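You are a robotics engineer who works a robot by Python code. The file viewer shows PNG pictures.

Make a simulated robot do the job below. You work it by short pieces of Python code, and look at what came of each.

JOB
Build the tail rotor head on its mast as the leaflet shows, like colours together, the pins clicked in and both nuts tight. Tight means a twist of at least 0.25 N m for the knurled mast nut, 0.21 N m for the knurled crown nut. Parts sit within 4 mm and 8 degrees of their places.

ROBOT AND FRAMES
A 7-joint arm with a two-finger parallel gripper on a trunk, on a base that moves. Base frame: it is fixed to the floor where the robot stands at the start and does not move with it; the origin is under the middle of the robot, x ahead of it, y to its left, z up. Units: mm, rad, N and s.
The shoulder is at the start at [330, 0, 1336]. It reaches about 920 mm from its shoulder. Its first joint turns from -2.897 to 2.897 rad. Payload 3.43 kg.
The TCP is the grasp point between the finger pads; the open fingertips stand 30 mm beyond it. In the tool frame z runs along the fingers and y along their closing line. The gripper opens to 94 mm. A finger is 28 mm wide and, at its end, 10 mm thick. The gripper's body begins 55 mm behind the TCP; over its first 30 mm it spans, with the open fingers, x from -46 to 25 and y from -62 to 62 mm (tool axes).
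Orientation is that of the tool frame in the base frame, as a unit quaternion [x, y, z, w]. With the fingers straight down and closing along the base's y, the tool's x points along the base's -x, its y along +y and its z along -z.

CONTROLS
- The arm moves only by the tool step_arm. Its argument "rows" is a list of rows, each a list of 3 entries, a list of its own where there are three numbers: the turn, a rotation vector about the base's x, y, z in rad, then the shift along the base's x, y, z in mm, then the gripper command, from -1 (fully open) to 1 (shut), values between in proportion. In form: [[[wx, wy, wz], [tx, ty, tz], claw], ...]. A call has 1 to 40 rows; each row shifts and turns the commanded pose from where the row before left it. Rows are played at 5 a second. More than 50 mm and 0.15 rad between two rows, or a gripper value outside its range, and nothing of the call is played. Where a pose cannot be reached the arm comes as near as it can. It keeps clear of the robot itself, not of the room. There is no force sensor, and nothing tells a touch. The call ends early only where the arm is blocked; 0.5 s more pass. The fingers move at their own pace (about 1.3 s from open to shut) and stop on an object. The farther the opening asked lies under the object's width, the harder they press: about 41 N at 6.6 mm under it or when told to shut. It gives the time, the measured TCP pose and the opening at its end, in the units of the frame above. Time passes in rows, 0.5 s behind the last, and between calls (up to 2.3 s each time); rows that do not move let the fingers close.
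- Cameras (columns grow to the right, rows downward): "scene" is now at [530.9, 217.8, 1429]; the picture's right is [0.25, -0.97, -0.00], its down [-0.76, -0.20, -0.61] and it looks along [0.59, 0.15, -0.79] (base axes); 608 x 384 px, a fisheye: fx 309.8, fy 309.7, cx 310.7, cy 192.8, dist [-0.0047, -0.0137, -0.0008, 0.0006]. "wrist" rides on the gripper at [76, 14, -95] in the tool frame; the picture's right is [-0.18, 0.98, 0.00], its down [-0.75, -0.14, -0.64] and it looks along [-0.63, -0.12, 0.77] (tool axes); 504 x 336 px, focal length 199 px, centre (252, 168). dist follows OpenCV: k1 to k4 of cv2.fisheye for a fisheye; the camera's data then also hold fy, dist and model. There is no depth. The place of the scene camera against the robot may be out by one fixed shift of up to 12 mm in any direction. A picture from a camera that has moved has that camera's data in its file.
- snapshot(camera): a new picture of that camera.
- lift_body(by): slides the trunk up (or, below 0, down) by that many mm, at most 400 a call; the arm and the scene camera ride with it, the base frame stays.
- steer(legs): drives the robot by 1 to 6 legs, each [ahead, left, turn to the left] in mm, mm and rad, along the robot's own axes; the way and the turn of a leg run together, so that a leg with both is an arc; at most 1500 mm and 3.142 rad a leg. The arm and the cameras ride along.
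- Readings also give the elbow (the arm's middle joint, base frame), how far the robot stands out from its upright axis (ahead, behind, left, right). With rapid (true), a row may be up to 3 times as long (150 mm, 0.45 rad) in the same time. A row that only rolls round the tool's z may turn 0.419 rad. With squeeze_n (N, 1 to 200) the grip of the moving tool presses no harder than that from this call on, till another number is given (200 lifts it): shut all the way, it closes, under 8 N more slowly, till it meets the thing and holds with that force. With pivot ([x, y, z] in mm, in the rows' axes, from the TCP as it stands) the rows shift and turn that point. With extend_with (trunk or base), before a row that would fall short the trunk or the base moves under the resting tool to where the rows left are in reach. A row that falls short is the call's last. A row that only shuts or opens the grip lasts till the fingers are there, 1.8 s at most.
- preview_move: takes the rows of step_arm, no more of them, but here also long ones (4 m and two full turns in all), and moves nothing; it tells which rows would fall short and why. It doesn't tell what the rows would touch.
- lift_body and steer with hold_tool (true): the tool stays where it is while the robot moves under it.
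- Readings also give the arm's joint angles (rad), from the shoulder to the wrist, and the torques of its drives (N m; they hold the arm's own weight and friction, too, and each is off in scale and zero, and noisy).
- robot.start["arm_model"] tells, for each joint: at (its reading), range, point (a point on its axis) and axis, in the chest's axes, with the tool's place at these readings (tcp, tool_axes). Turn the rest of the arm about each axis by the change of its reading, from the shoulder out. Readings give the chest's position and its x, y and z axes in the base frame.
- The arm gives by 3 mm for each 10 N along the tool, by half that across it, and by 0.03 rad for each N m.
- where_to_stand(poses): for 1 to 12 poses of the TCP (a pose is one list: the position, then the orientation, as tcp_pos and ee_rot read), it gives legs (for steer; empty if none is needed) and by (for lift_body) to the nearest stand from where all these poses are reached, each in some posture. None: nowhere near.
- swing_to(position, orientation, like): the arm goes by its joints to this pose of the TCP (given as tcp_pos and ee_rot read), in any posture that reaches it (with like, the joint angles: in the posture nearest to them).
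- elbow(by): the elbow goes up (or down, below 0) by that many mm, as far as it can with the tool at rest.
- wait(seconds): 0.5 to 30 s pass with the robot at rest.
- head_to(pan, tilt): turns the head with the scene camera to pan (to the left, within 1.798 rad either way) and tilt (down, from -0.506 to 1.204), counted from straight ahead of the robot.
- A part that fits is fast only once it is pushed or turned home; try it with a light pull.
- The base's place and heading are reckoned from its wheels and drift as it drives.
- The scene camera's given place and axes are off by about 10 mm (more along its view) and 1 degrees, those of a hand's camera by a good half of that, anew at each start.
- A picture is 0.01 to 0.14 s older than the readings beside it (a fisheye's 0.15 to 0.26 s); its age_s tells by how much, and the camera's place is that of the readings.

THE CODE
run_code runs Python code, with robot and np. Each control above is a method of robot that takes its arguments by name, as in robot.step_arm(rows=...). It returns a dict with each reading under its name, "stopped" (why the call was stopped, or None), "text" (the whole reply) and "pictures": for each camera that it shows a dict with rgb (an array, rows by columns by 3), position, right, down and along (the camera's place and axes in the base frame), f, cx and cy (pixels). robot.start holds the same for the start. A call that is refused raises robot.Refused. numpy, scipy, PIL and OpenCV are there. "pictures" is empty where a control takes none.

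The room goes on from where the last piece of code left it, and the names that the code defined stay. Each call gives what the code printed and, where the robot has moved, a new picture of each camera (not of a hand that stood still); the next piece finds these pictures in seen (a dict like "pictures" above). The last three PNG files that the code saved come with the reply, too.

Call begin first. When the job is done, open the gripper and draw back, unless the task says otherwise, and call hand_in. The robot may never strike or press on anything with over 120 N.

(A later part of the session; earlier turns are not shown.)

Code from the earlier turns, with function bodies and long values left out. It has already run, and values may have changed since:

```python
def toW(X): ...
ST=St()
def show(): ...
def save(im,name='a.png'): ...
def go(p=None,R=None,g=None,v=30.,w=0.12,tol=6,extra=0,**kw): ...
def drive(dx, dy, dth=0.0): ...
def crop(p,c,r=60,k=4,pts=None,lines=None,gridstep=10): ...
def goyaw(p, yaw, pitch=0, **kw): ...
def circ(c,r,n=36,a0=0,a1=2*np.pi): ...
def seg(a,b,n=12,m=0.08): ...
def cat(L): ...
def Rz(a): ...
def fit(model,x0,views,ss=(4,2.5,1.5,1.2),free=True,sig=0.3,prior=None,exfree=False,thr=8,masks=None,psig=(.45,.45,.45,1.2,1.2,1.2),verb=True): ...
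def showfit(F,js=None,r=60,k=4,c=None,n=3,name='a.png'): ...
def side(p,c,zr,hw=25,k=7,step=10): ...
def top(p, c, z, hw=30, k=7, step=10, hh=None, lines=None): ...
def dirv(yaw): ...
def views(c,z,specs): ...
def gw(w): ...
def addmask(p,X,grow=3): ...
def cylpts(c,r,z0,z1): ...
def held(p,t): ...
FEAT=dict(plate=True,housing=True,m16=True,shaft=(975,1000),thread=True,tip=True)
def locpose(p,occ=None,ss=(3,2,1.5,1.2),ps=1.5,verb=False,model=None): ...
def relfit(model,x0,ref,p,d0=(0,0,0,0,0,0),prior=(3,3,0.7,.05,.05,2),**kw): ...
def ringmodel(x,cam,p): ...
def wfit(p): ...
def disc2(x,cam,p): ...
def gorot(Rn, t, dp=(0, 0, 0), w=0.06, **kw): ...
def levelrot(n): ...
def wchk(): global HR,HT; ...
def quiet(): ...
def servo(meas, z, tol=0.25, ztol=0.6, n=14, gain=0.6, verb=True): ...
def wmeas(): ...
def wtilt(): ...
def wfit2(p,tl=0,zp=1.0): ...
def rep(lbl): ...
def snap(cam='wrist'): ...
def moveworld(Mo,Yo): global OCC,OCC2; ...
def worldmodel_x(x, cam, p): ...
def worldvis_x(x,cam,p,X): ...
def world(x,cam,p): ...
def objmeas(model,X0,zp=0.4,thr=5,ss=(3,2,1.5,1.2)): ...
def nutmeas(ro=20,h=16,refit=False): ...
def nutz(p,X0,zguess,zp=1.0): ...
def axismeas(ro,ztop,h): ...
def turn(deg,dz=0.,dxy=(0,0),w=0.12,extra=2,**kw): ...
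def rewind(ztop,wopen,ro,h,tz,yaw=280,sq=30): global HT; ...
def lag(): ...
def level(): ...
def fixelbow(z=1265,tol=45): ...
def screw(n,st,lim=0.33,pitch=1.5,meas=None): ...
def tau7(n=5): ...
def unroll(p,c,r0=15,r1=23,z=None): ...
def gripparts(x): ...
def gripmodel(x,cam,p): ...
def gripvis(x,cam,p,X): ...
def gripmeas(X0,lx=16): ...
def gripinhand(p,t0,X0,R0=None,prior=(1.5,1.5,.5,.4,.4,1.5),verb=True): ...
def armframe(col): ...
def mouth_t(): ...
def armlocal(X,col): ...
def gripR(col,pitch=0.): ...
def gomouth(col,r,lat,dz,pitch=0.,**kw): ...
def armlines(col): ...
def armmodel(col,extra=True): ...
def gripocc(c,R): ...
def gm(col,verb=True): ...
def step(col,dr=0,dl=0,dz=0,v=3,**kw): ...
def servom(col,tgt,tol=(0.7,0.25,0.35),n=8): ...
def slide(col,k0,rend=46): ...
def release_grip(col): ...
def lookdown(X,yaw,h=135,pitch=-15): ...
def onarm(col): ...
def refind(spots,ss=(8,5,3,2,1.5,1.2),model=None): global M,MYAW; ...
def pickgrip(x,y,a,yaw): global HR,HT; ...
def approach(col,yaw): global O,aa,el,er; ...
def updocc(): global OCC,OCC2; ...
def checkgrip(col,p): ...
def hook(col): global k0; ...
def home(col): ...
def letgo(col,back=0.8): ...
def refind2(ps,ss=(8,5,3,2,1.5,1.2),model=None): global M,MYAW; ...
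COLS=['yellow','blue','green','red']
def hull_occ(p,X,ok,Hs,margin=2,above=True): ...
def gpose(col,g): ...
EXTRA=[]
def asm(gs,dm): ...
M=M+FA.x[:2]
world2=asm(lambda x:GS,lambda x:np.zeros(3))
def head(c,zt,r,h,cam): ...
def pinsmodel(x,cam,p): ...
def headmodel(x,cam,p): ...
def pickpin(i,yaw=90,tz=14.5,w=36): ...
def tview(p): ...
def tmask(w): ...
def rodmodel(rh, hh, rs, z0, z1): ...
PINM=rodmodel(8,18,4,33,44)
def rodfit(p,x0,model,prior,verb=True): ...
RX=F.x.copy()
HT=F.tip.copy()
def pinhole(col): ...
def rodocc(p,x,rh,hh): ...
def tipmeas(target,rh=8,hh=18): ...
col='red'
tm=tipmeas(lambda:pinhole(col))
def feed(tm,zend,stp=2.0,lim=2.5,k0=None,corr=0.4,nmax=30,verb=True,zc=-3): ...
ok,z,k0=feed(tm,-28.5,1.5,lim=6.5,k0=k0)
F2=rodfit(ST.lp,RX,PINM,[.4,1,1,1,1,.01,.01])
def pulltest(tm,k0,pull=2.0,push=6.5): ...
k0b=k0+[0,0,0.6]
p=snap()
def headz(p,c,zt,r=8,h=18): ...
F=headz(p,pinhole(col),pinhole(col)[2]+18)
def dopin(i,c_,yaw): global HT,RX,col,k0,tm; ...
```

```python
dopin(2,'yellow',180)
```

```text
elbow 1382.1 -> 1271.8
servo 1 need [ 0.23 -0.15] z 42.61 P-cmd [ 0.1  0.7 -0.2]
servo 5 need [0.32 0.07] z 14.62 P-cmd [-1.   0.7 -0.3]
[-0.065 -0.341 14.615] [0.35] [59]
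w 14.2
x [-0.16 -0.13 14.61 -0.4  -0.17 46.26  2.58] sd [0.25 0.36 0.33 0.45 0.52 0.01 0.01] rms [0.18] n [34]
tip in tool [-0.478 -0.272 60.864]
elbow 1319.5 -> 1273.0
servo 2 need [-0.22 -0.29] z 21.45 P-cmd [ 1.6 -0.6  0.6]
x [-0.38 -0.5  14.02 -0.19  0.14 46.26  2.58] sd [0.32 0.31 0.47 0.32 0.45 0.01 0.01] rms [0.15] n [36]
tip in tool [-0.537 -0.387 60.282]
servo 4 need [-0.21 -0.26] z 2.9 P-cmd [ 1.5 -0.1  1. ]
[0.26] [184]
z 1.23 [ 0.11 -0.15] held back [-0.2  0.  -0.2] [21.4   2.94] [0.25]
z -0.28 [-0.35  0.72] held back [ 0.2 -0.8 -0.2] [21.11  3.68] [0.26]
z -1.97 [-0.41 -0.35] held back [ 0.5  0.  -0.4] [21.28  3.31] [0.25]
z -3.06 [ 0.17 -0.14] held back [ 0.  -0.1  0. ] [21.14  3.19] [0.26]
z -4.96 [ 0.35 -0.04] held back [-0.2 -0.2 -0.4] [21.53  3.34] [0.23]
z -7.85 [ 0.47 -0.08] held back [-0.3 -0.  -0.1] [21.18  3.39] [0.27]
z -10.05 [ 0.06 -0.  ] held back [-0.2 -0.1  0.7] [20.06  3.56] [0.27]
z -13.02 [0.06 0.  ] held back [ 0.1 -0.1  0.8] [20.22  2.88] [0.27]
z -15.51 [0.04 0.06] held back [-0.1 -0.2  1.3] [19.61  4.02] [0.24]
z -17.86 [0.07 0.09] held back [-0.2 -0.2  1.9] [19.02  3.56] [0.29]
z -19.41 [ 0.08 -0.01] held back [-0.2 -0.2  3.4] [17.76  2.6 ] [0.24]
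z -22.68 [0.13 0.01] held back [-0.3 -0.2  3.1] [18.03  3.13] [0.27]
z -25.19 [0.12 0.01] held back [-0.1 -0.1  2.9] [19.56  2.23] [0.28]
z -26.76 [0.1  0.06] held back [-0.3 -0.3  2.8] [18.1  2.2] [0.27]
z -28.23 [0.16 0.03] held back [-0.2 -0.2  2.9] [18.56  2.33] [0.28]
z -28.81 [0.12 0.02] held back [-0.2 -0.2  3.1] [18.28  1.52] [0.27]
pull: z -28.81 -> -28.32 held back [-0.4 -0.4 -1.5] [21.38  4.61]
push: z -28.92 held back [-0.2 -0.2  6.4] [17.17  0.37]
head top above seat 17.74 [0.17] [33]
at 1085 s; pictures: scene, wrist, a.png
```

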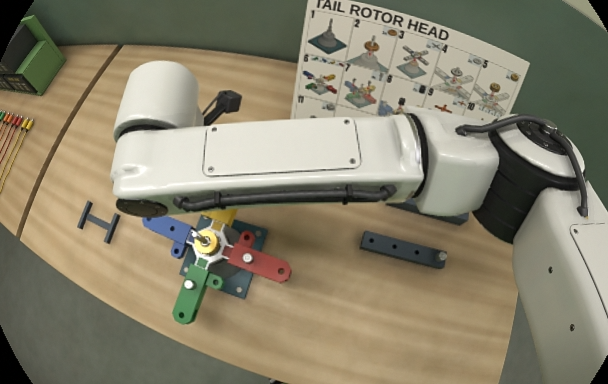

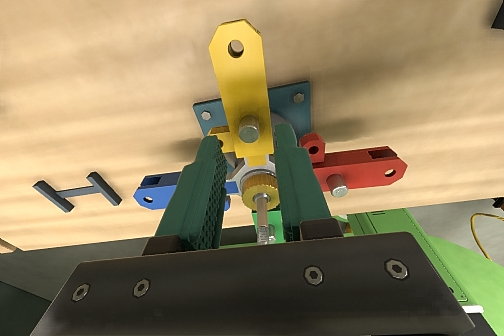

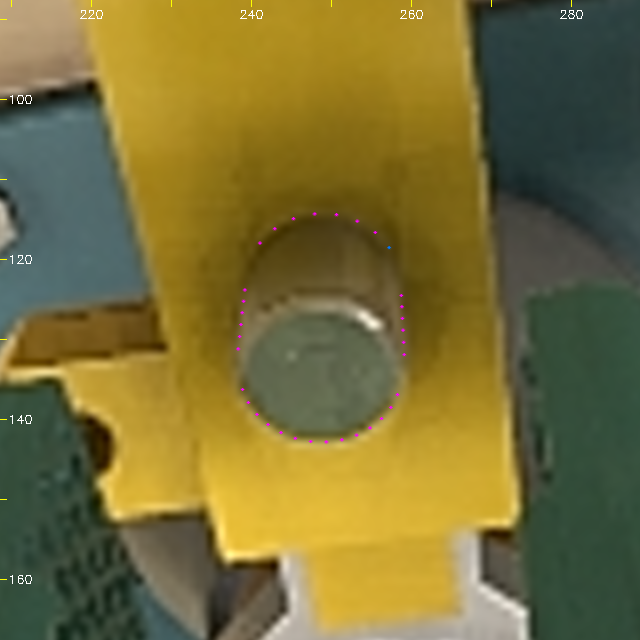

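```python
def setpin(t0,c_,yaw):
    global col,RX,HT,tm,k0
    col=c_; p=snap()
    F=rodfit(p,[t0[0],-0.6,t0[2],0,0,46.26,2.58],PINM,[.4,1,.4,.7,1,.01,.01]); RX=F.x.copy(); HT=F.tip.copy()
    if F.n[0]<25: raise RuntimeError('pin not seen')
    tm=tipmeas(lambda:pinhole(col))
    go([300,300,1020],v=20); go([295,430,1100],v=25); goyaw(np.r_[pinhole(col)[:2],1100],yaw); fixelbow(); go(np.r_[pinhole(col)[:2],1045],v=15,extra=1)
    servo(tm,20,tol=0.8,ztol=2,n=3)
    F=rodfit(ST.lp,RX,PINM,[.4,1,1,1,1,.01,.01])
    if np.linalg.norm(F.tip-HT)>0.8: raise RuntimeError('pin moved in hand')
    d,z=servo(tm,2.5,tol=0.35,ztol=0.9,n=6,gain=0.5); print(ST.lF.rms,ST.lF.n)
    ok,z,k0=feed(tm,-5,1.5)
    if not ok: raise RuntimeError('caught at the mouth')
    k0=(k0+ST.k)/2
    ok,z,k0=feed(tm,-25,3,lim=6,k0=k0)
    if not ok: raise RuntimeError('stuck')
    ok,z,k0=feed(tm,-30,1.5,lim=6.5,k0=k0)
    if z>-27.4: raise RuntimeError('not home')
    pulltest(tm,k0)
    go(g=gw(36),extra=3,tol=20); go(ST.cp+[0,0,35],v=8,extra=1,tol=20); p=snap(); F0=locpose(p,model=world2)
    F=headz(p,pinhole(col),pinhole(col)[2]+18); showfit(F,r=40,k=8)
    EXTRA.append(cylpts(pinhole(col)[:2]-M,8,950,969))
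go([ST.cp[0],ST.cp[1],1075],v=15); goyaw([295,420,1075],90); go([300,300,1010]); fixelbow()
t0=pickpin(3); setpin(t0,'blue',200)
```

```text
servo 1 need [-0.39 -0.07] z 42.32 P-cmd [-0.1 -0.9  0.6]
servo 5 need [-0.06  0.11] z 14.66 P-cmd [ 0.4 -1.3  0.8]
[-0.046  0.075 14.66 ] [0.33] [31]
w 14.1
x [-0.45 -0.38 14.42  0.07 -0.57 46.26  2.58] sd [0.26 0.39 0.32 0.33 0.57 0.01 0.01] rms [0.37] n [36]
tip in tool [-0.394 -0.84  60.676]
elbow 1330.2 -> 1274.3
servo 2 need [-0.01 -0.28] z 20.34 P-cmd [ 1.2 -0.5  0.6]
x [-0.54 -0.34 13.92  0.41 -0.09 46.26  2.58] sd [0.32 0.31 0.47 0.33 0.45 0.01 0.01] rms [0.14] n [37]
tip in tool [-0.209 -0.417 60.179]
servo 2 need [0.02 0.12] z 2.67 P-cmd [ 1.2 -0.5  0.5]
[0.23] [245]
z 1.52 [ 0.57 -0.08] held back [-0.6  0.1  0.4] [22.76  3.17] [0.21]
z -0.26 [-0.22  0.6 ] held back [-0.  -0.5  0.1] [22.18  3.93] [0.24]
z -1.92 [ 0.48 -0.38] held back [-0.6  0.3 -0.1] [22.45  2.95] [0.19]
z -3.15 [0.01 0.01] held back [-0.3  0.   0.2] [22.26  3.03] [0.21]
z -4.90 [0.44 0.14] held back [-0.8 -0.2 -0.1] [23.25  3.05] [0.24]
z -7.13 [-0.04 -0.04] held back [0.1 0.1 0.7] [22.5  3.8] [0.25]
z -10.13 [ 0.03 -0.2 ] held back [0.1 0.3 0.7] [22.69  2.88] [0.21]
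z -12.36 [ 0.03 -0.21] held back [0.1 0.4 1.5] [21.59  2.98] [0.21]
z -15.94 [ 0.08 -0.18] held back [-0.2  0.3  0.9] [20.28  3.49] [0.2]
z -18.01 [ 0.2  -0.21] held back [-0.1  0.4  1.9] [20.63  2.3 ] [0.24]
z -19.46 [ 0.19 -0.2 ] held back [-0.1  0.5  3.4] [19.97  2.51] [0.25]
z -22.64 [ 0.19 -0.23] held back [-0.1  0.6  3.2] [20.05  1.3 ] [0.23]
z -24.96 [ 0.21 -0.2 ] held back [-0.2  0.5  3.3] [20.18  0.96] [0.23]
z -26.29 [ 0.17 -0.21] held back [-0.2  0.6  3.4] [19.68  1.75] [0.23]
z -27.68 [ 0.2  -0.19] held back [-0.3  0.6  3.6] [20.22  1.29] [0.25]
z -28.82 [ 0.23 -0.21] held back [-0.3  0.6  3.9] [19.29  1.68] [0.22]
z -28.84 [ 0.24 -0.21] held back [-0.3  0.6  5.1] [18.69  0.54] [0.22]
z -28.85 [ 0.24 -0.22] held back [-0.3  0.7  6.2] [18.08  0.15] [0.23]
z -28.85 [ 0.24 -0.25] held back [-0.3  0.6  7.4] [16.92  0.27] [0.23]
pull: z -28.85 -> -28.40 held back [-0.4  0.6 -1.6] [23.09  3.94]
push: z -28.85 held back [-0.4  0.6  6.5] [17.66  0.2 ]
head top above seat 18.04 [0.31] [32]
at 1135 s; pictures: scene, wrist, a.png
```

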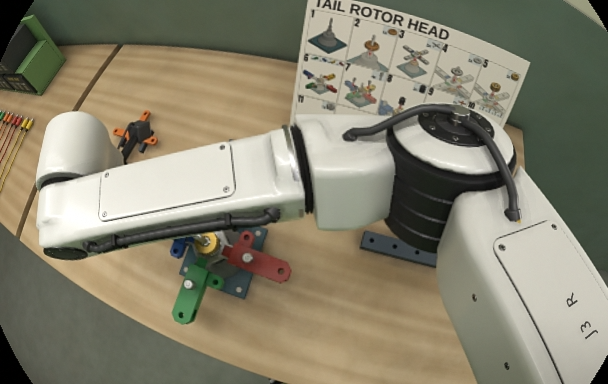

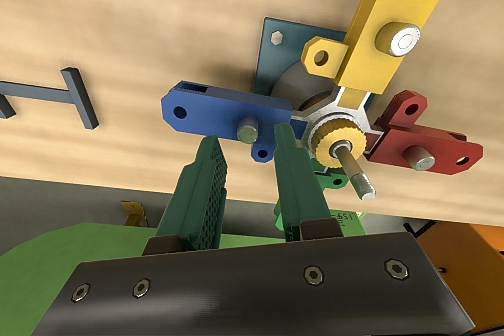

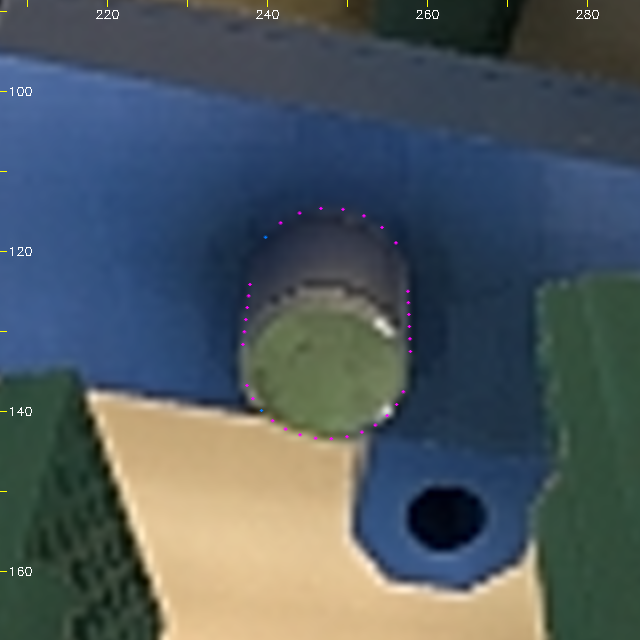

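```python
go([ST.cp[0],ST.cp[1],1085],v=15,g=-1); goyaw(np.r_[M,1085],135); fixelbow()
SVW2=[]
for yaw in (135,):
    goyaw(np.r_[M,1085]-45*dirv(yaw),yaw,pitch=35); go(np.r_[M,1015]-45*dirv(yaw),v=15,extra=2); q=snap(); SVW2.append(q); go(np.r_[M,1085]-45*dirv(yaw),v=20)
    goyaw(np.r_[M,1085],yaw)
locpose(q,model=world2,verb=True)
save(np.hstack([side(q,pinhole(c_),(915,980),22,8) for c_ in COLS]))
fixelbow(); goyaw([330,470,1060],60); goyaw([360,400,1010],45,extra=2); fixelbow(); p=snap(); show()
save(top(p,[375,400],880,60,6,20),'b.png')
```

```text
x [] sd [] rms [0.24] n [238]
elbow 1198.9 -> 1264.2
p [ 359.1  399.  1012.6] yaw 45.1 z-axis [ 0.003 -0.003 -1.   ] w 93.9 q [ 0.52  1.24 -1.89  2.08  1.12 -1.47  0.84] t 1150.1
at 1150 s; pictures: scene, wrist, a.png, b.png
```

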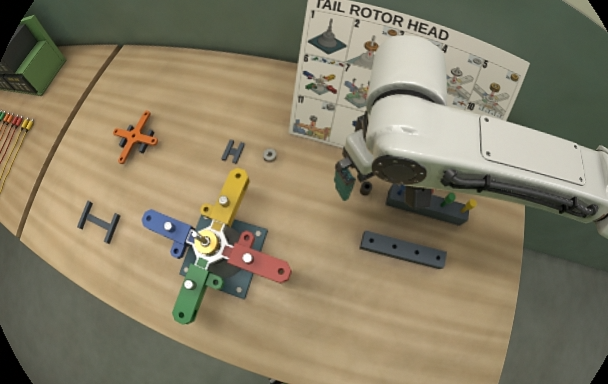

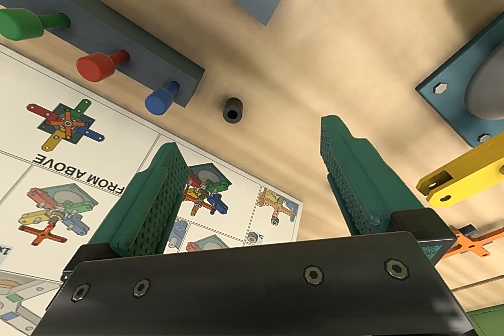

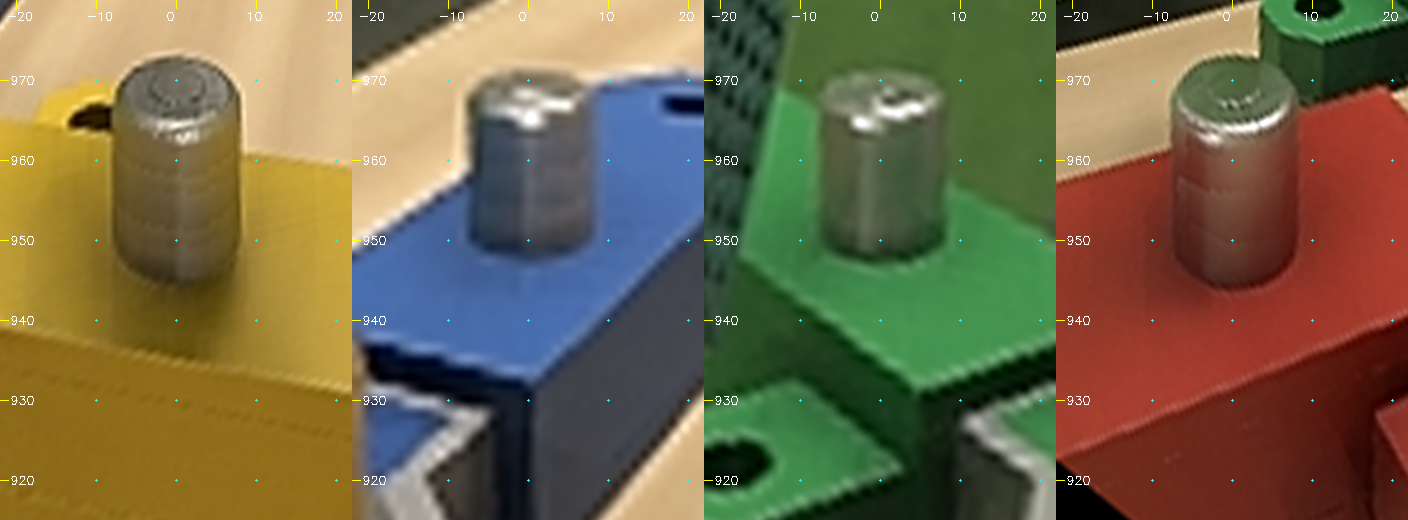

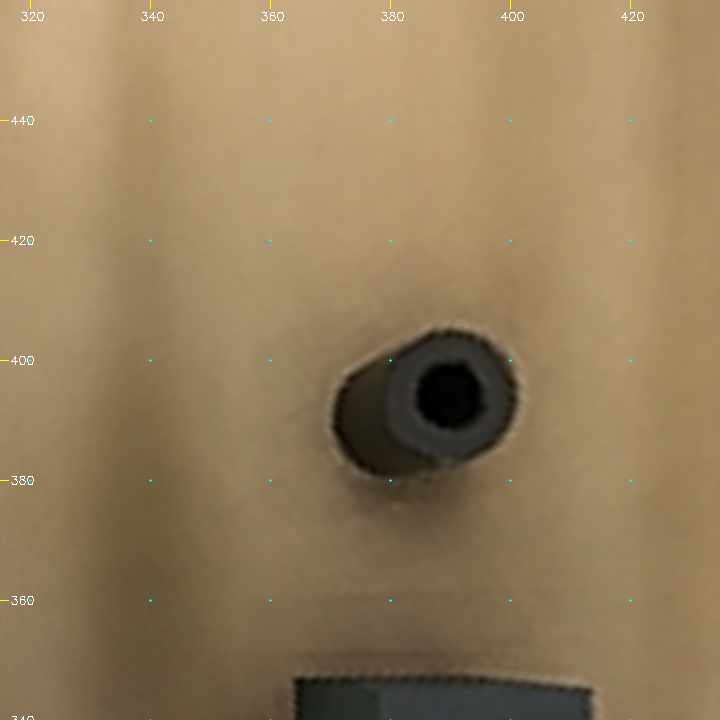

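```python
sl0=np.array([388,393.])
goyaw([385,360,1010],0,g=gw(70))
SLV=views([386,385],1000,[(0,0,0),(-85,0,0),(90,0,0)])
LV=views([385,275],1005,[(90,0,0),(0,0,0),(-85,0,0)])+SLV[:2]
fixelbow()
FS=fit(ringmodel,[388,393,884,11,5.5,24],SLV+[p],ss=(4,3,2,1.5,1.2),prior=[5,5,5,2,2,5],thr=5); SX=FS.x.copy()
save(np.vstack([showfit(FS,r=25,k=7,n=4,name=None)]),'b.png')
save(np.hstack([top(q,[385,270],950,25,4,10,hh=95) for q in LV]))
```

```text
elbow 1165.9 -> 1259.8
x [387.61 394.45 883.34  11.07   5.68  23.2 ] sd [0.29 0.25 0.74 0.07 0.07 0.43] rms [0.16, 0.21, 0.21, 0.18] n [59, 61, 60, 60]
at 1170 s; pictures: scene, wrist, b.png, a.png
```

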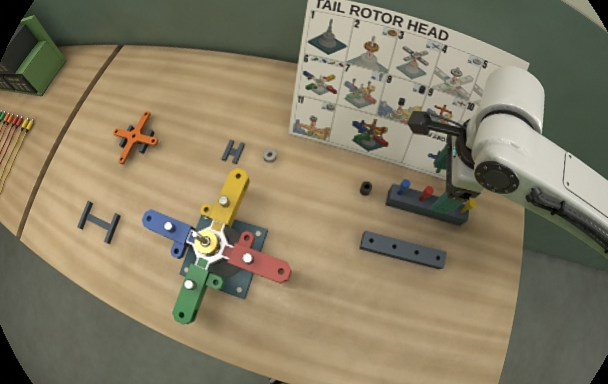

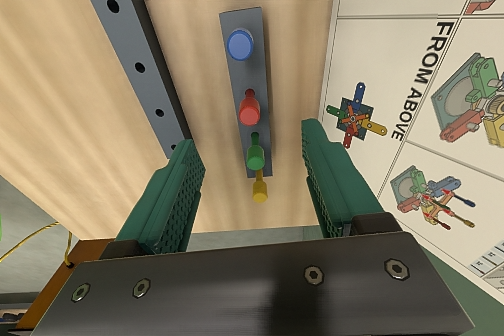

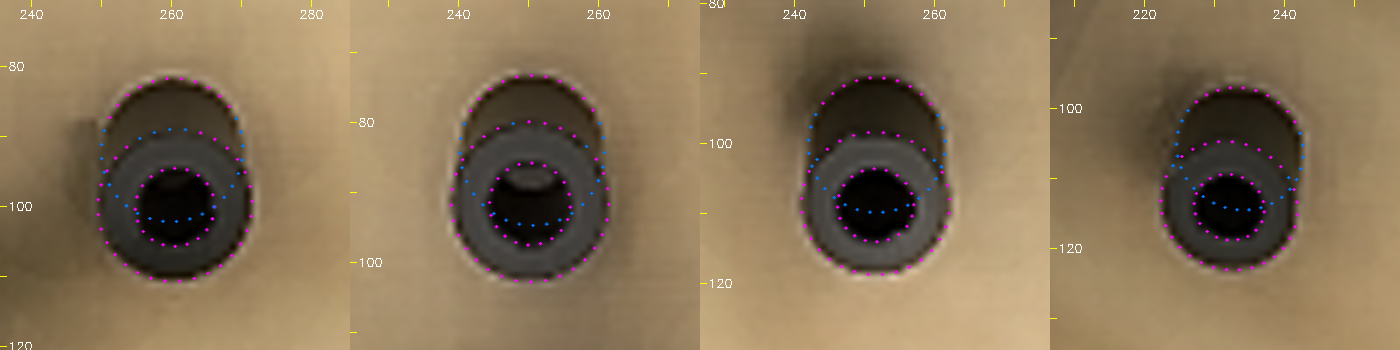

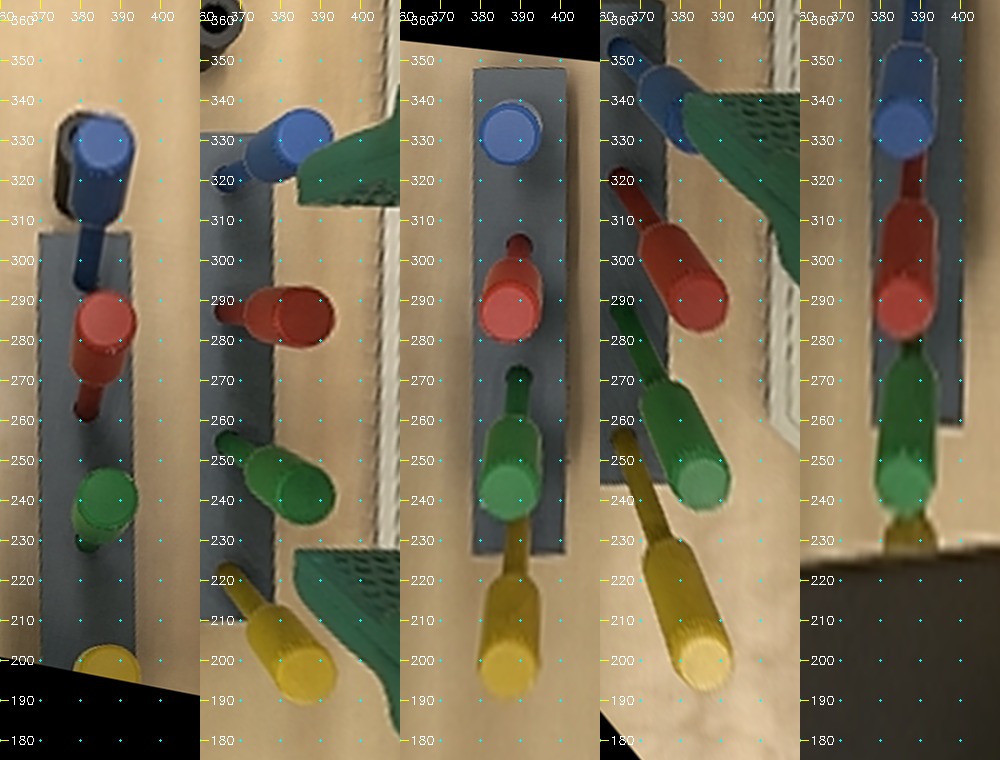

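```python
goyaw([386,390,1000],-65,g=gw(42)); go(np.r_[SX[:2],945],v=12,extra=1); show(); print(toW(ST.r['elbow']))
servo(objmeas(ringmodel,SX),925,tol=0.8,ztol=2,n=3)
d,z=servo(objmeas(ringmodel,SX),900.5,tol=0.4,ztol=0.6,n=6); t0=ST.lt.copy(); print(t0,ST.lF.rms,ST.lF.n)
go(g=1.0,squeeze_n=30,extra=2); show()
go(ST.cp+[0,0,30],v=8,extra=1); go(ST.cp+[0,10,70],v=15,extra=1); p=snap()
def tubefit(p,X0,t0,prior=(1,1,.3,1,1,.01),verb=True):
    F=relfit(ringmodel,X0,X0[:3],p,d0=np.r_[held(p,t0)-X0[:3],0,0,0],prior=prior,thr=5,verb=verb); F.b=F.t+F.tR@np.array([0,0,-X0[5]]); print('bottom in tool',F.b); return F
F=tubefit(p,SX,t0); showfit(F,r=40,k=8,c=F.c); HTs=F.t.copy(); HB=F.b.copy()
```

```text
p [387.6 393.1 944.3] yaw -64.9 z-axis [-0.005  0.005 -1.   ] w 41.7 q [ 0.51  1.14 -1.94  1.88  1.05 -1.38  2.63] t 1173.0
[ 266.001   79.224 1229.1  ]
servo 2 need [0.58 0.15] z 925.92 P-cmd [-0.5 -1.4  0.4]
servo 3 need [-0.01  0.23] z 900.32 P-cmd [ 0.1 -1.5  0.3]
[ 0.121  0.119 16.984] [0.2] [51]
p [387.3 394.4 899.9] yaw -65.0 z-axis [ 0.001  0.006 -1.   ] w 20.8 q [ 0.49  1.08 -1.99  1.78  0.98 -1.31  2.6 ] t 1179.8
x [-0.77  9.76 99.28  0.82  0.38  0.  ] sd [0.16 0.23 0.28 0.52 0.62 0.01] rms [0.16] n [25]
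in tool [-0.523 -0.422 16.861] world [386.832 404.217 982.625] [0.816 0.383 0.   ]
bottom in tool [-0.287 -0.496 40.057]
at 1182 s; pictures: scene, wrist, a.png
```

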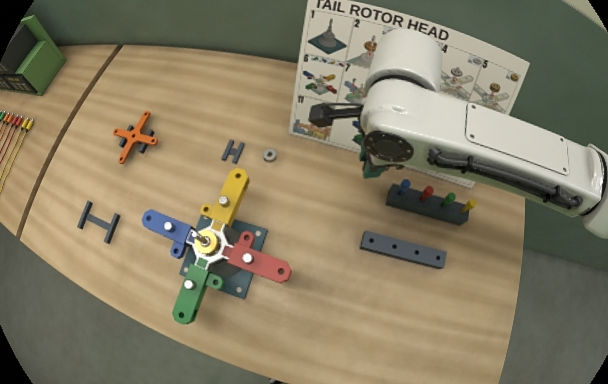

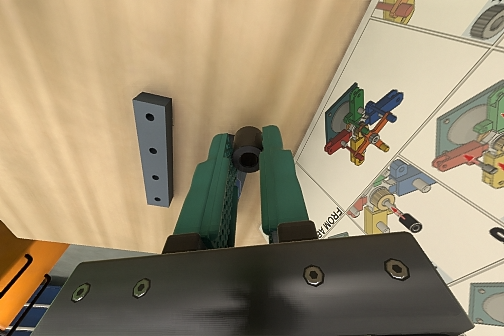

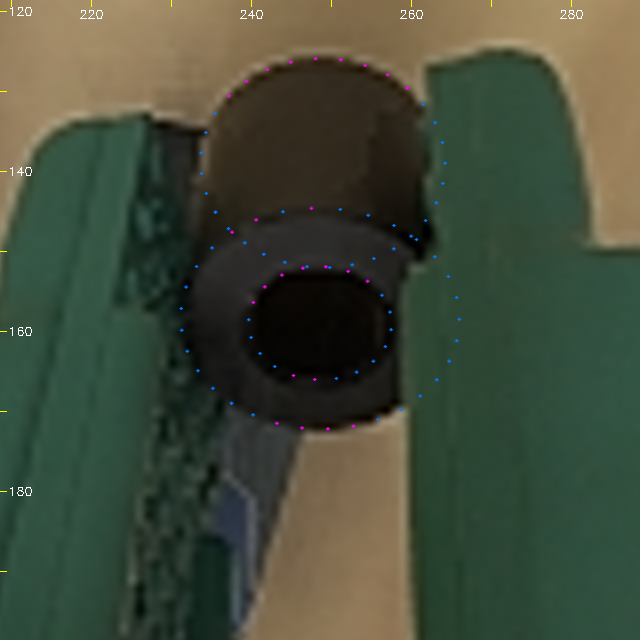

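```python
def mastmeas(ro,h):
    def f():
        p=snap(); b=held(p,HT); H=cylpts(b,ro,b[2],b[2]+h); addmask(p,H,2); F=locpose(p,model=world2); ST.lp=p; ST.lF=F; ST.k=p['P']-ST.cp
        b=held(p,HT); return M-b[:2],b[2]-1019
    return f
HT=HB.copy(); tm=mastmeas(11,23.2)
go([330,480,1085],v=25); goyaw(np.r_[M,1085],45); fixelbow()
servo(tm,10,tol=0.8,ztol=2,n=3); F=tubefit(ST.lp,SX,HTs,prior=(1,1,1,1,1,.01))
if np.linalg.norm(F.b-HB)>0.9: raise RuntimeError('moved in hand')
d,z=servo(tm,2.5,tol=0.3,ztol=0.8,n=7,gain=0.5); print(ST.lF.rms,ST.lF.n)
ok,z,k0=feed(tm,-6,1.5,lim=2.2)
F=tubefit(ST.lp,SX,HTs,prior=(1,1,1,3,3,.01)); showfit(F,r=40,k=8,c=F.c);
```

```text
elbow 1329.6 -> 1259.4
servo 2 need [0.1  0.35] z 10.84 P-cmd [-0.9  0.6  1.4]
x [-204.33  226.85  169.69    0.      0.      0.  ] sd [1.   1.   1.   1.   1.   0.01] rms [-1] n [0]
in tool [-0.523 -0.422 16.861] world [ 183.274  621.302 1053.032] [0. 0. 0.]
bottom in tool [-0.495 -0.351 40.058]
servo 2 need [ 0.16 -0.04] z 2.67 P-cmd [-0.7  0.5  1. ]
[0.26] [198]
z 1.42 [ 0.24 -0.29] held back [-0.2  0.3  0.2] [20.42  3.16] [0.26]
z -0.12 [ 0.  -0.4] held back [-0.   0.5  0.2] [20.41  3.11] [0.26]
z -2.13 [0.5  0.68] held back [-0.5 -0.4 -0.3] [20.81  2.95] [0.28]
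z -2.66 [-0.11  0.05] held back [-0.1 -0.   0.7] [20.19  2.42] [0.24]
z -4.27 [-0.21  0.01] held back [ 0.1 -0.   0.5] [20.18  3.15] [0.26]
z -6.19 [-0.28 -0.05] held back [0.2 0.1 0.1] [19.94  3.04] [0.27]
x [-203.94  227.25  152.67    0.      0.      0.  ] sd [1.   1.   1.   3.   3.   0.01] rms [-1] n [0]
in tool [-0.523 -0.422 16.861] world [ 183.663  621.706 1036.008] [0. 0. 0.]
bottom in tool [-0.5   -0.357 40.058]
at 1196 s; pictures: scene, wrist, a.png
```

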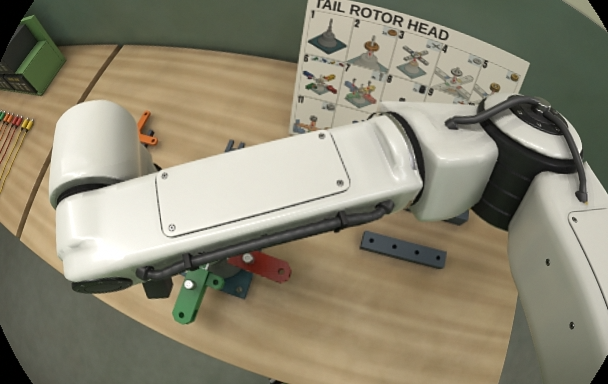

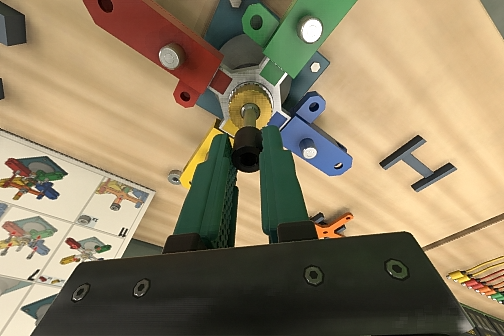

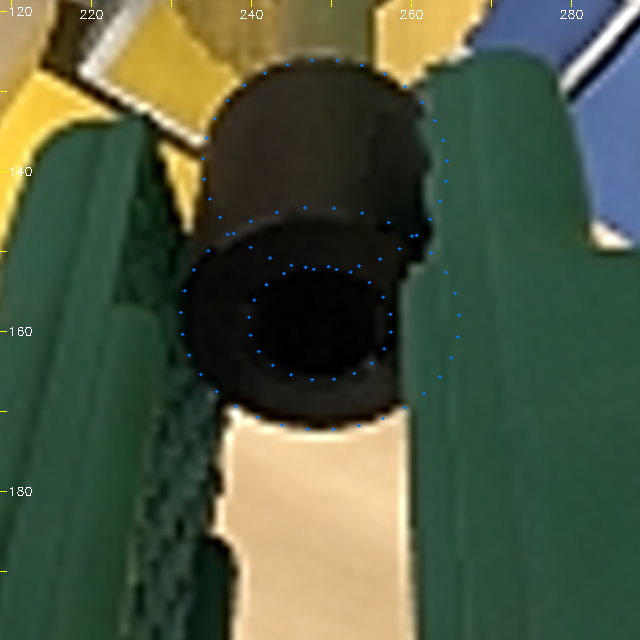

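```python
ok,z,k0=feed(tm,-46,6,lim=3,k0=k0)
if ok:
    ok,z,k0=feed(tm,-54,1.5,lim=2.5,k0=k0); SLB=1019+z; print('sleeve bottom',SLB)
    if z<-47:
        go(ST.cp+[0,0,max(0,ST.k[2]-k0[2]-0.5)],tol=12); go(g=gw(46),extra=3,tol=12); go(ST.cp+[0,0,25],v=8,extra=1); p=snap(); locpose(p,model=world2)
        X=np.r_[M,SLB+SX[5],SX[3:]]; F=relfit(ringmodel,X,X[:3],p,prior=(.3,.3,2,.05,.05,.01),thr=4); showfit(F,r=50,k=7,c=F.c); go([ST.cp[0],ST.cp[1],1085],v=15)
```

```text
z -12.61 [ 0.34 -0.29] held back [-0.4  0.3 -0.3] [20.2   3.79] [0.25]
z -18.52 [-0.02  0.37] held back [-0.1 -0.3 -0.2] [20.02  2.83] [0.26]
z -24.59 [-0.31  0.14] held back [ 0.2 -0.1 -0.3] [19.78  3.35] [0.24]
z -30.06 [-0.1   0.13] held back [ 0.  -0.2  0.3] [19.93  2.85] [0.27]
z -36.44 [ 0.19 -0.21] held back [-0.2  0.2 -0.1] [19.97  3.71] [0.28]
z -43.21 [-0.08  0.16] held back [ 0.  -0.2 -0.9] [20.28  3.25] [0.27]
z -45.13 [-0.42  0.07] held back [ 0.4 -0.1 -0. ] [19.83  3.23] [0.28]
z -45.95 [0.26 0.15] held back [-0.3 -0.2  0. ] [19.32  3.6 ] [0.28]
z -47.38 [-0.22 -0.15] held back [0.2 0.1 0.1] [19.64  3.15] [0.25]
z -48.72 [ 0.29 -0.04] held back [-0.3  0.   0.3] [19.32  3.37] [0.27]
z -49.31 [ 0.28 -0.06] held back [-0.3  0.   1.2] [19.21  2.82] [0.28]
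z -49.32 [ 0.28 -0.06] held back [-0.3  0.1  2.7] [18.97  1.82] [0.27]
sleeve bottom 969.684764357405
x [-0.1   0.11  0.19 -0.    0.01  0.  ] sd [0.2  0.15 0.41 0.05 0.05 0.01] rms [0.34] n [52]
in tool [-0.415 -0.647 39.731] world [183.229 621.512 993.071] [-0.002  0.005  0.   ]
at 1211 s; pictures: scene, wrist, a.png
```

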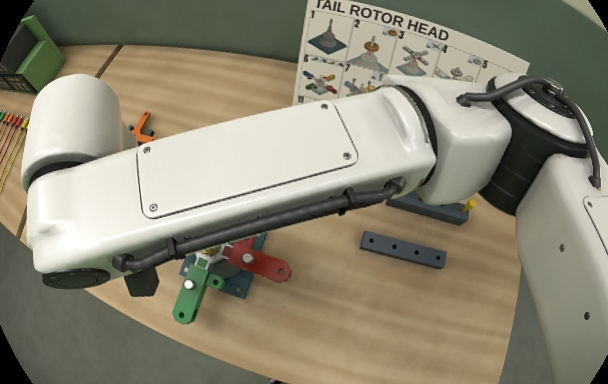

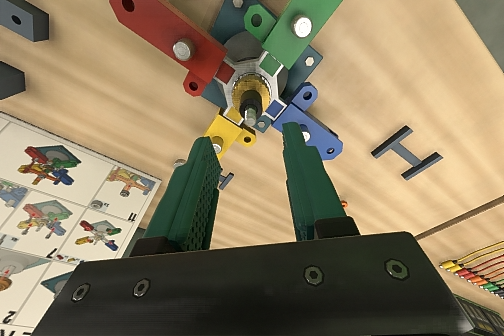

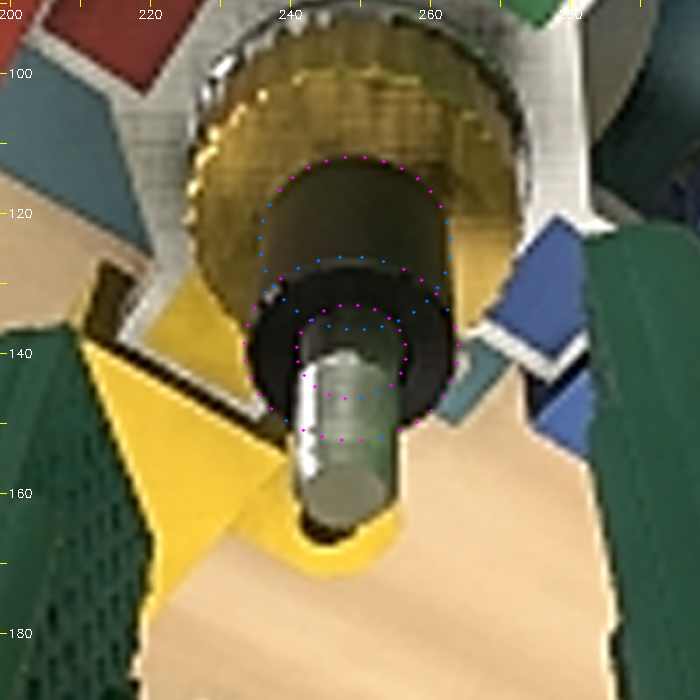

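```python
FEAT['zmin']=995; EXTRA.append(cylpts([0,0],11,968,993))
goyaw([300,640,1085],60,g=-1); fixelbow()
drive(0,320); level()
sp0=np.array([345,945.])
goyaw(np.r_[sp0,1000]-[0,20,0],90,extra=2); fixelbow(); p=snap(); show()
save(top(p,sp0,880,100,4,20))
```

```text
base [-371.175  530.395    0.   ] -0.007 shoulder [ -40.369  529.107 1399.1  ]
p [347.5 924.6 999.6] yaw 90.1 z-axis [-0.003 -0.001 -1.   ] w 94.0 q [-0.08  1.22 -1.74  1.61  1.22 -1.43  0.17] t 1217.6
at 1218 s; pictures: scene, wrist, a.png
```

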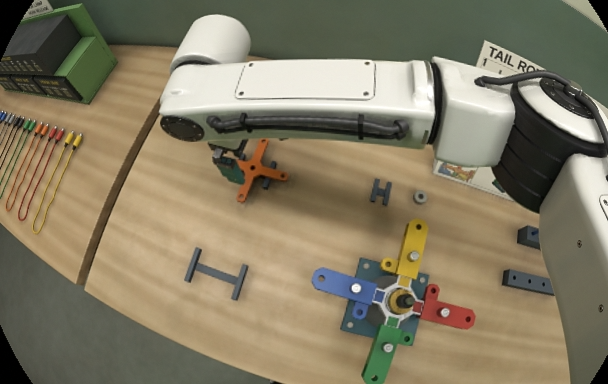

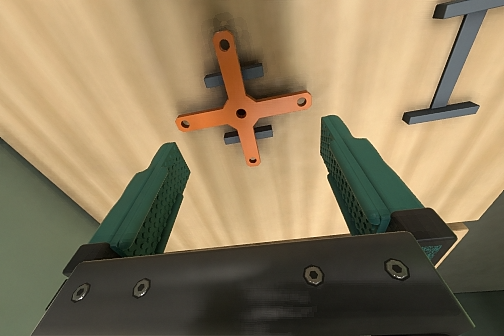

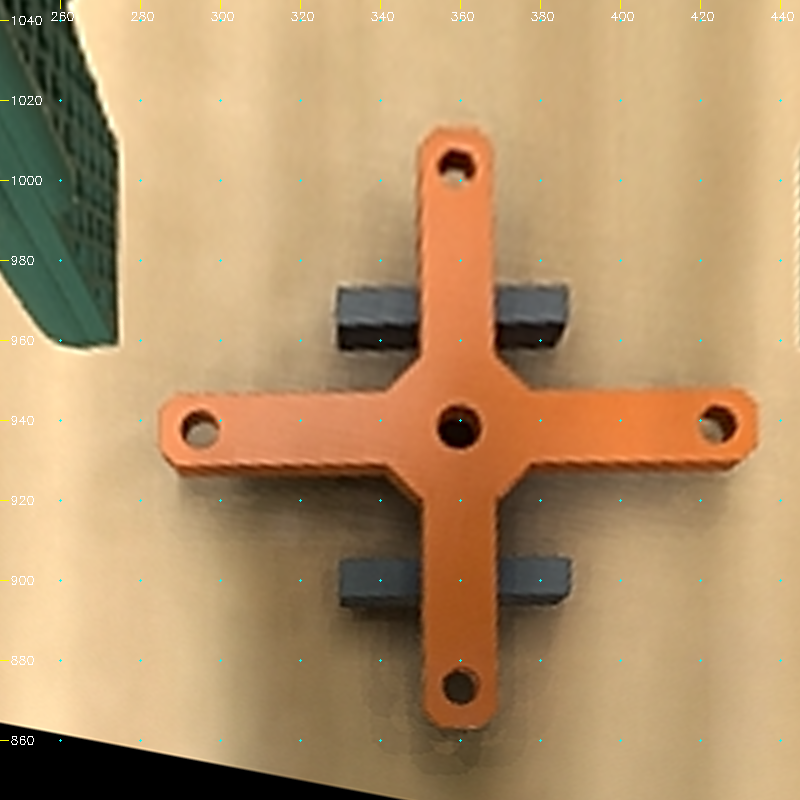

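```python
sp0=np.array([359.5,938.5])
SPV=[p]+views(sp0,945,[(135,0,0),(225,0,0),(45,0,0),(-30,0,0)]); fixelbow()
def spparts(x):
    cx,cy,zt,yaw,rh,hw,L,rp,rph,oc,th=x; c=np.array([cx,cy,zt]); R=Rz(np.radians(yaw)); P=[];N=[]
    def add(l,n=None): P.append((l[0]@R.T+c,l[1]@R.T)); N.append(np.tile(np.zeros(3) if n is None else R@n,(len(l[0]),1)))
    add(circ([0,0,0],rh,16))
    for k in range(4):
        Q=Rz(k*np.pi/2); tq=lambda l:(l[0]@Q.T,l[1]@Q.T)
        add(tq(circ([rp,0,0],rph,14)))
        add(tq(seg([21,hw,0],[L-6,hw,0],12)),Q@[0,1,0]); add(tq(seg([21,-hw,0],[L-6,-hw,0],12)),Q@[0,-1,0])
        add(tq(seg([L,-4,0],[L,4,0],3)),Q@[1,0,0]); add(tq(seg([oc-hw,hw,0],[hw,oc-hw,0],4,0.2)),Q@[.707,.707,0])
    return P,np.vstack(N)
def spmodel(x,cam,p):
    P,N=spparts(x); X,T=cat(P); X=X.copy(); X[((cam-X)*N).sum(1)>0,2]-=x[10]; return X,T
def spvis(x,cam,p,X):
    P,N=spparts(x); a=((cam-X)*N).sum(1); return (a<=0)|(a>45)
spmodel.vis=spvis
FSP=fit(spmodel,[359.5,938.5,880,0.4,5.5,9,74.5,64.7,4.8,27,8],SPV,ss=(3,2,1.5,1.2),thr=6); SPX=FSP.x.copy(); print(FSP.d.round(1))
showfit(FSP,[1,3],r=100,k=3,c=SPX[:3]);
```

```text
elbow 1181.1 -> 1270.5
x [358.91 938.56 881.17   0.49   5.4    8.92  74.24  64.26   4.68  26.97   7.33] sd [0.21 0.21 0.46 0.04 0.05 0.04 0.2  0.17 0.03 0.1  0.19] rms [0.13, 0.23, 0.14, 0.4, 0.16] n [163, 168, 170, 169, 163]
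[[-0.4  0.6  0.1  0.6  0.7 -0.7]
 [ 0.1 -0.7  0.3 -0.6  1.3 -4.1]
 [-0.1  0.2 -0.8 -0.2  0.  -0.5]
 [ 0.5 -0.3  0.2 -1.2 -0.6  4.5]
 [-0.1  0.1  0.2 -0.8 -0.5  1. ]]
at 1234 s; pictures: scene, wrist, a.png
```

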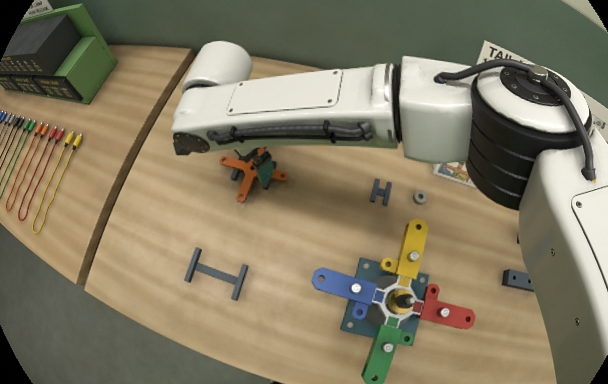

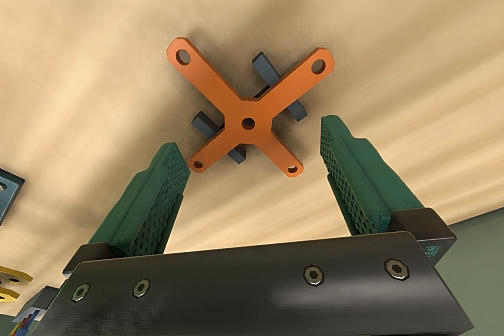

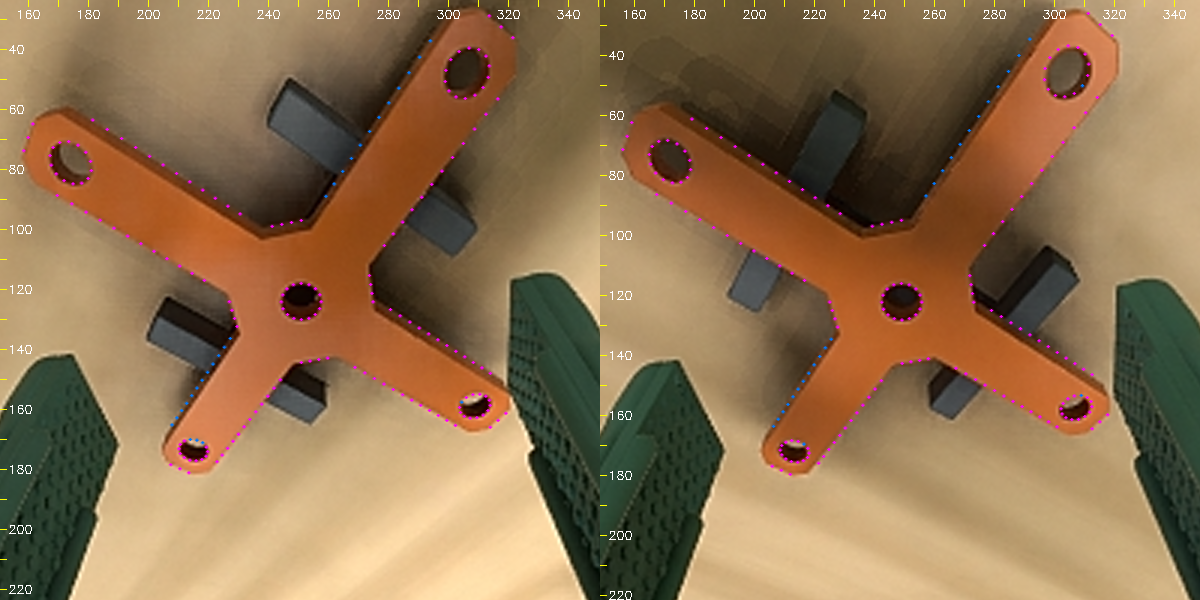

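```python
import inspect
p=snap(); save(crop(p,SPX[:3],110) if False else p['rgb'],'a.png')
```

```text
at 1234 s; pictures: a.png
```

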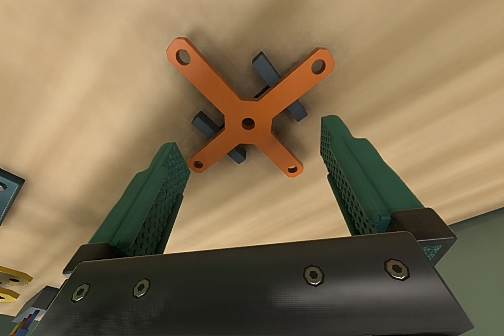

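```python
goyaw(np.r_[SPX[:2],940],SPX[3]+45,g=gw(70),extra=2); fixelbow(); show()
f=objmeas(spmodel,SPX)
servo(f,SPX[2]+45,tol=0.5,ztol=1.5,n=4); print(ST.lt,ST.lF.rms,ST.lF.n,ST.lF.x)
p=ST.lp; F=relfit(spmodel,SPX,SPX[:3],p,prior=(3,3,.4,.05,.05,2),thr=5)
print('rel yaw',np.degrees(np.arctan2(F.tR[1,0],F.tR[0,0])))
showfit(F,r=150,k=3)
```

```text
p [360.8 938.5 939.6] yaw 45.4 z-axis [-0.001  0.001 -1.   ] w 69.9 q [-0.2   1.33 -1.99  1.42  1.37 -1.13  0.92] t 1236.4
servo 3 need [-0.2   0.29] z 926.28 P-cmd [ 2.3 -0.8  0.6]
[-0.04   0.362 45.104] [0.15] [139] [ 0.929 -0.123  0.456 -0.015  0.004  0.002]
x [ 0.91 -0.13  0.44 -0.    0.01  0.07] sd [0.06 0.06 0.12 0.05 0.05 0.05] rms [0.17] n [140]
in tool [-0.029  0.371 45.119] world [359.824 938.431 881.614] [-0.002  0.008  0.07 ]
rel yaw -134.81005786546925
at 1239 s; pictures: scene, wrist, a.png
```

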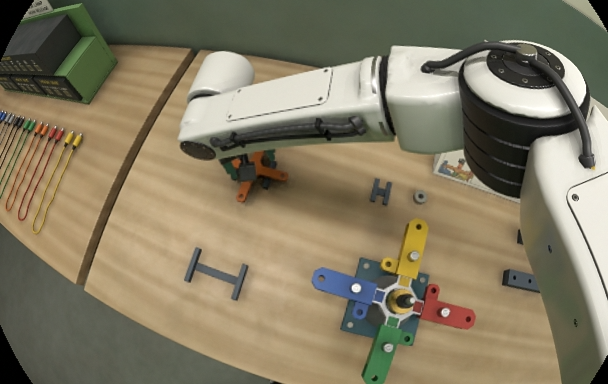

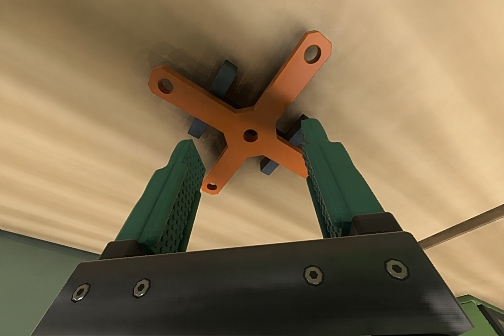

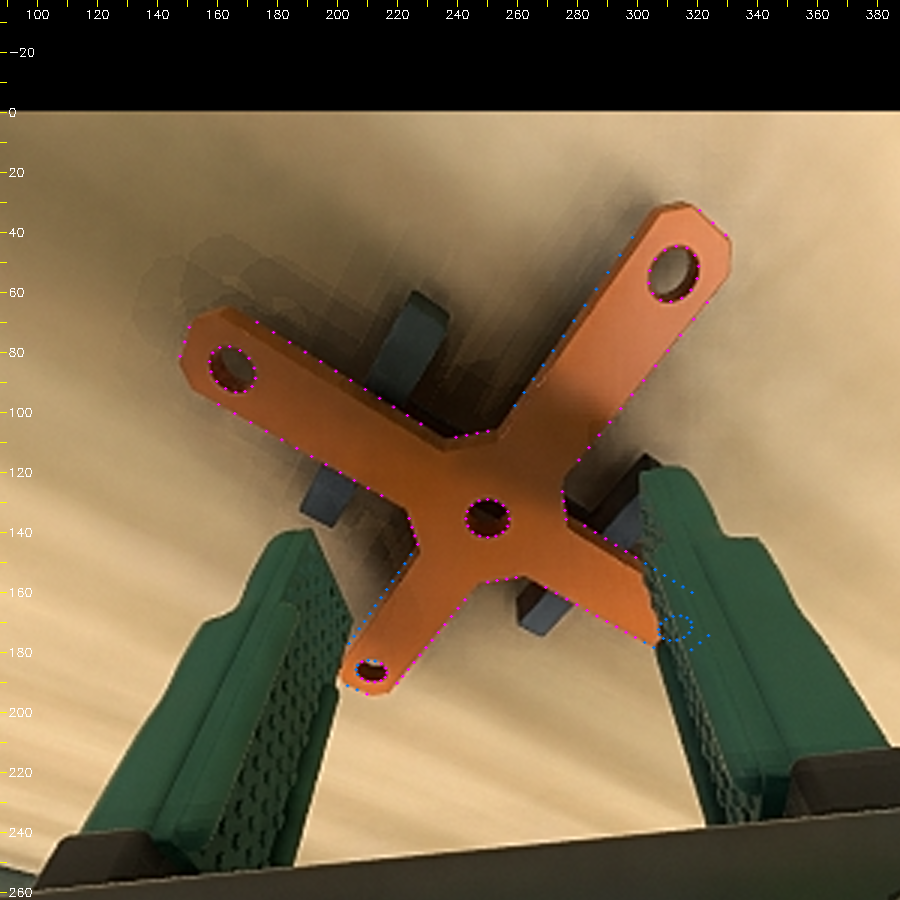

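```python
servo(f,SPX[2]+31,tol=0.5,ztol=1.0,n=3)
d,z=servo(f,SPX[2]+22.8,tol=0.4,ztol=0.5,n=5); print(ST.lt,ST.lF.rms,ST.lF.n,ST.lF.x)
p=ST.lp; F=relfit(spmodel,SPX,SPX[:3],p,prior=(3,3,.7,.05,.05,2),thr=5)
showfit(F,r=150,k=3); show()
```

```text
servo 3 need [ 0.38 -0.2 ] z 911.75 P-cmd [ 0.7 -0.7  1.1]
servo 2 need [-0.17  0.28] z 904.03 P-cmd [ 2.2 -1.6  1. ]
[-0.079  0.331 22.86 ] [0.2] [136] [ 0.723 -0.77   0.864 -0.01   0.004  0.   ]
x [ 0.69 -0.79  0.93 -0.01  0.01  0.01] sd [0.05 0.05 0.09 0.05 0.05 0.05] rms [0.2] n [136]
in tool [-0.036  0.339 22.794] world [359.597 937.762 882.102] [-0.007  0.006  0.012]
p [359.9 937.7 904.7] yaw 45.2 z-axis [ 0.  0. -1.] w 69.9 q [-0.23  1.26 -2.01  1.33  1.35 -1.09  0.89] t 1243.7
at 1244 s; pictures: scene, wrist, a.png
```

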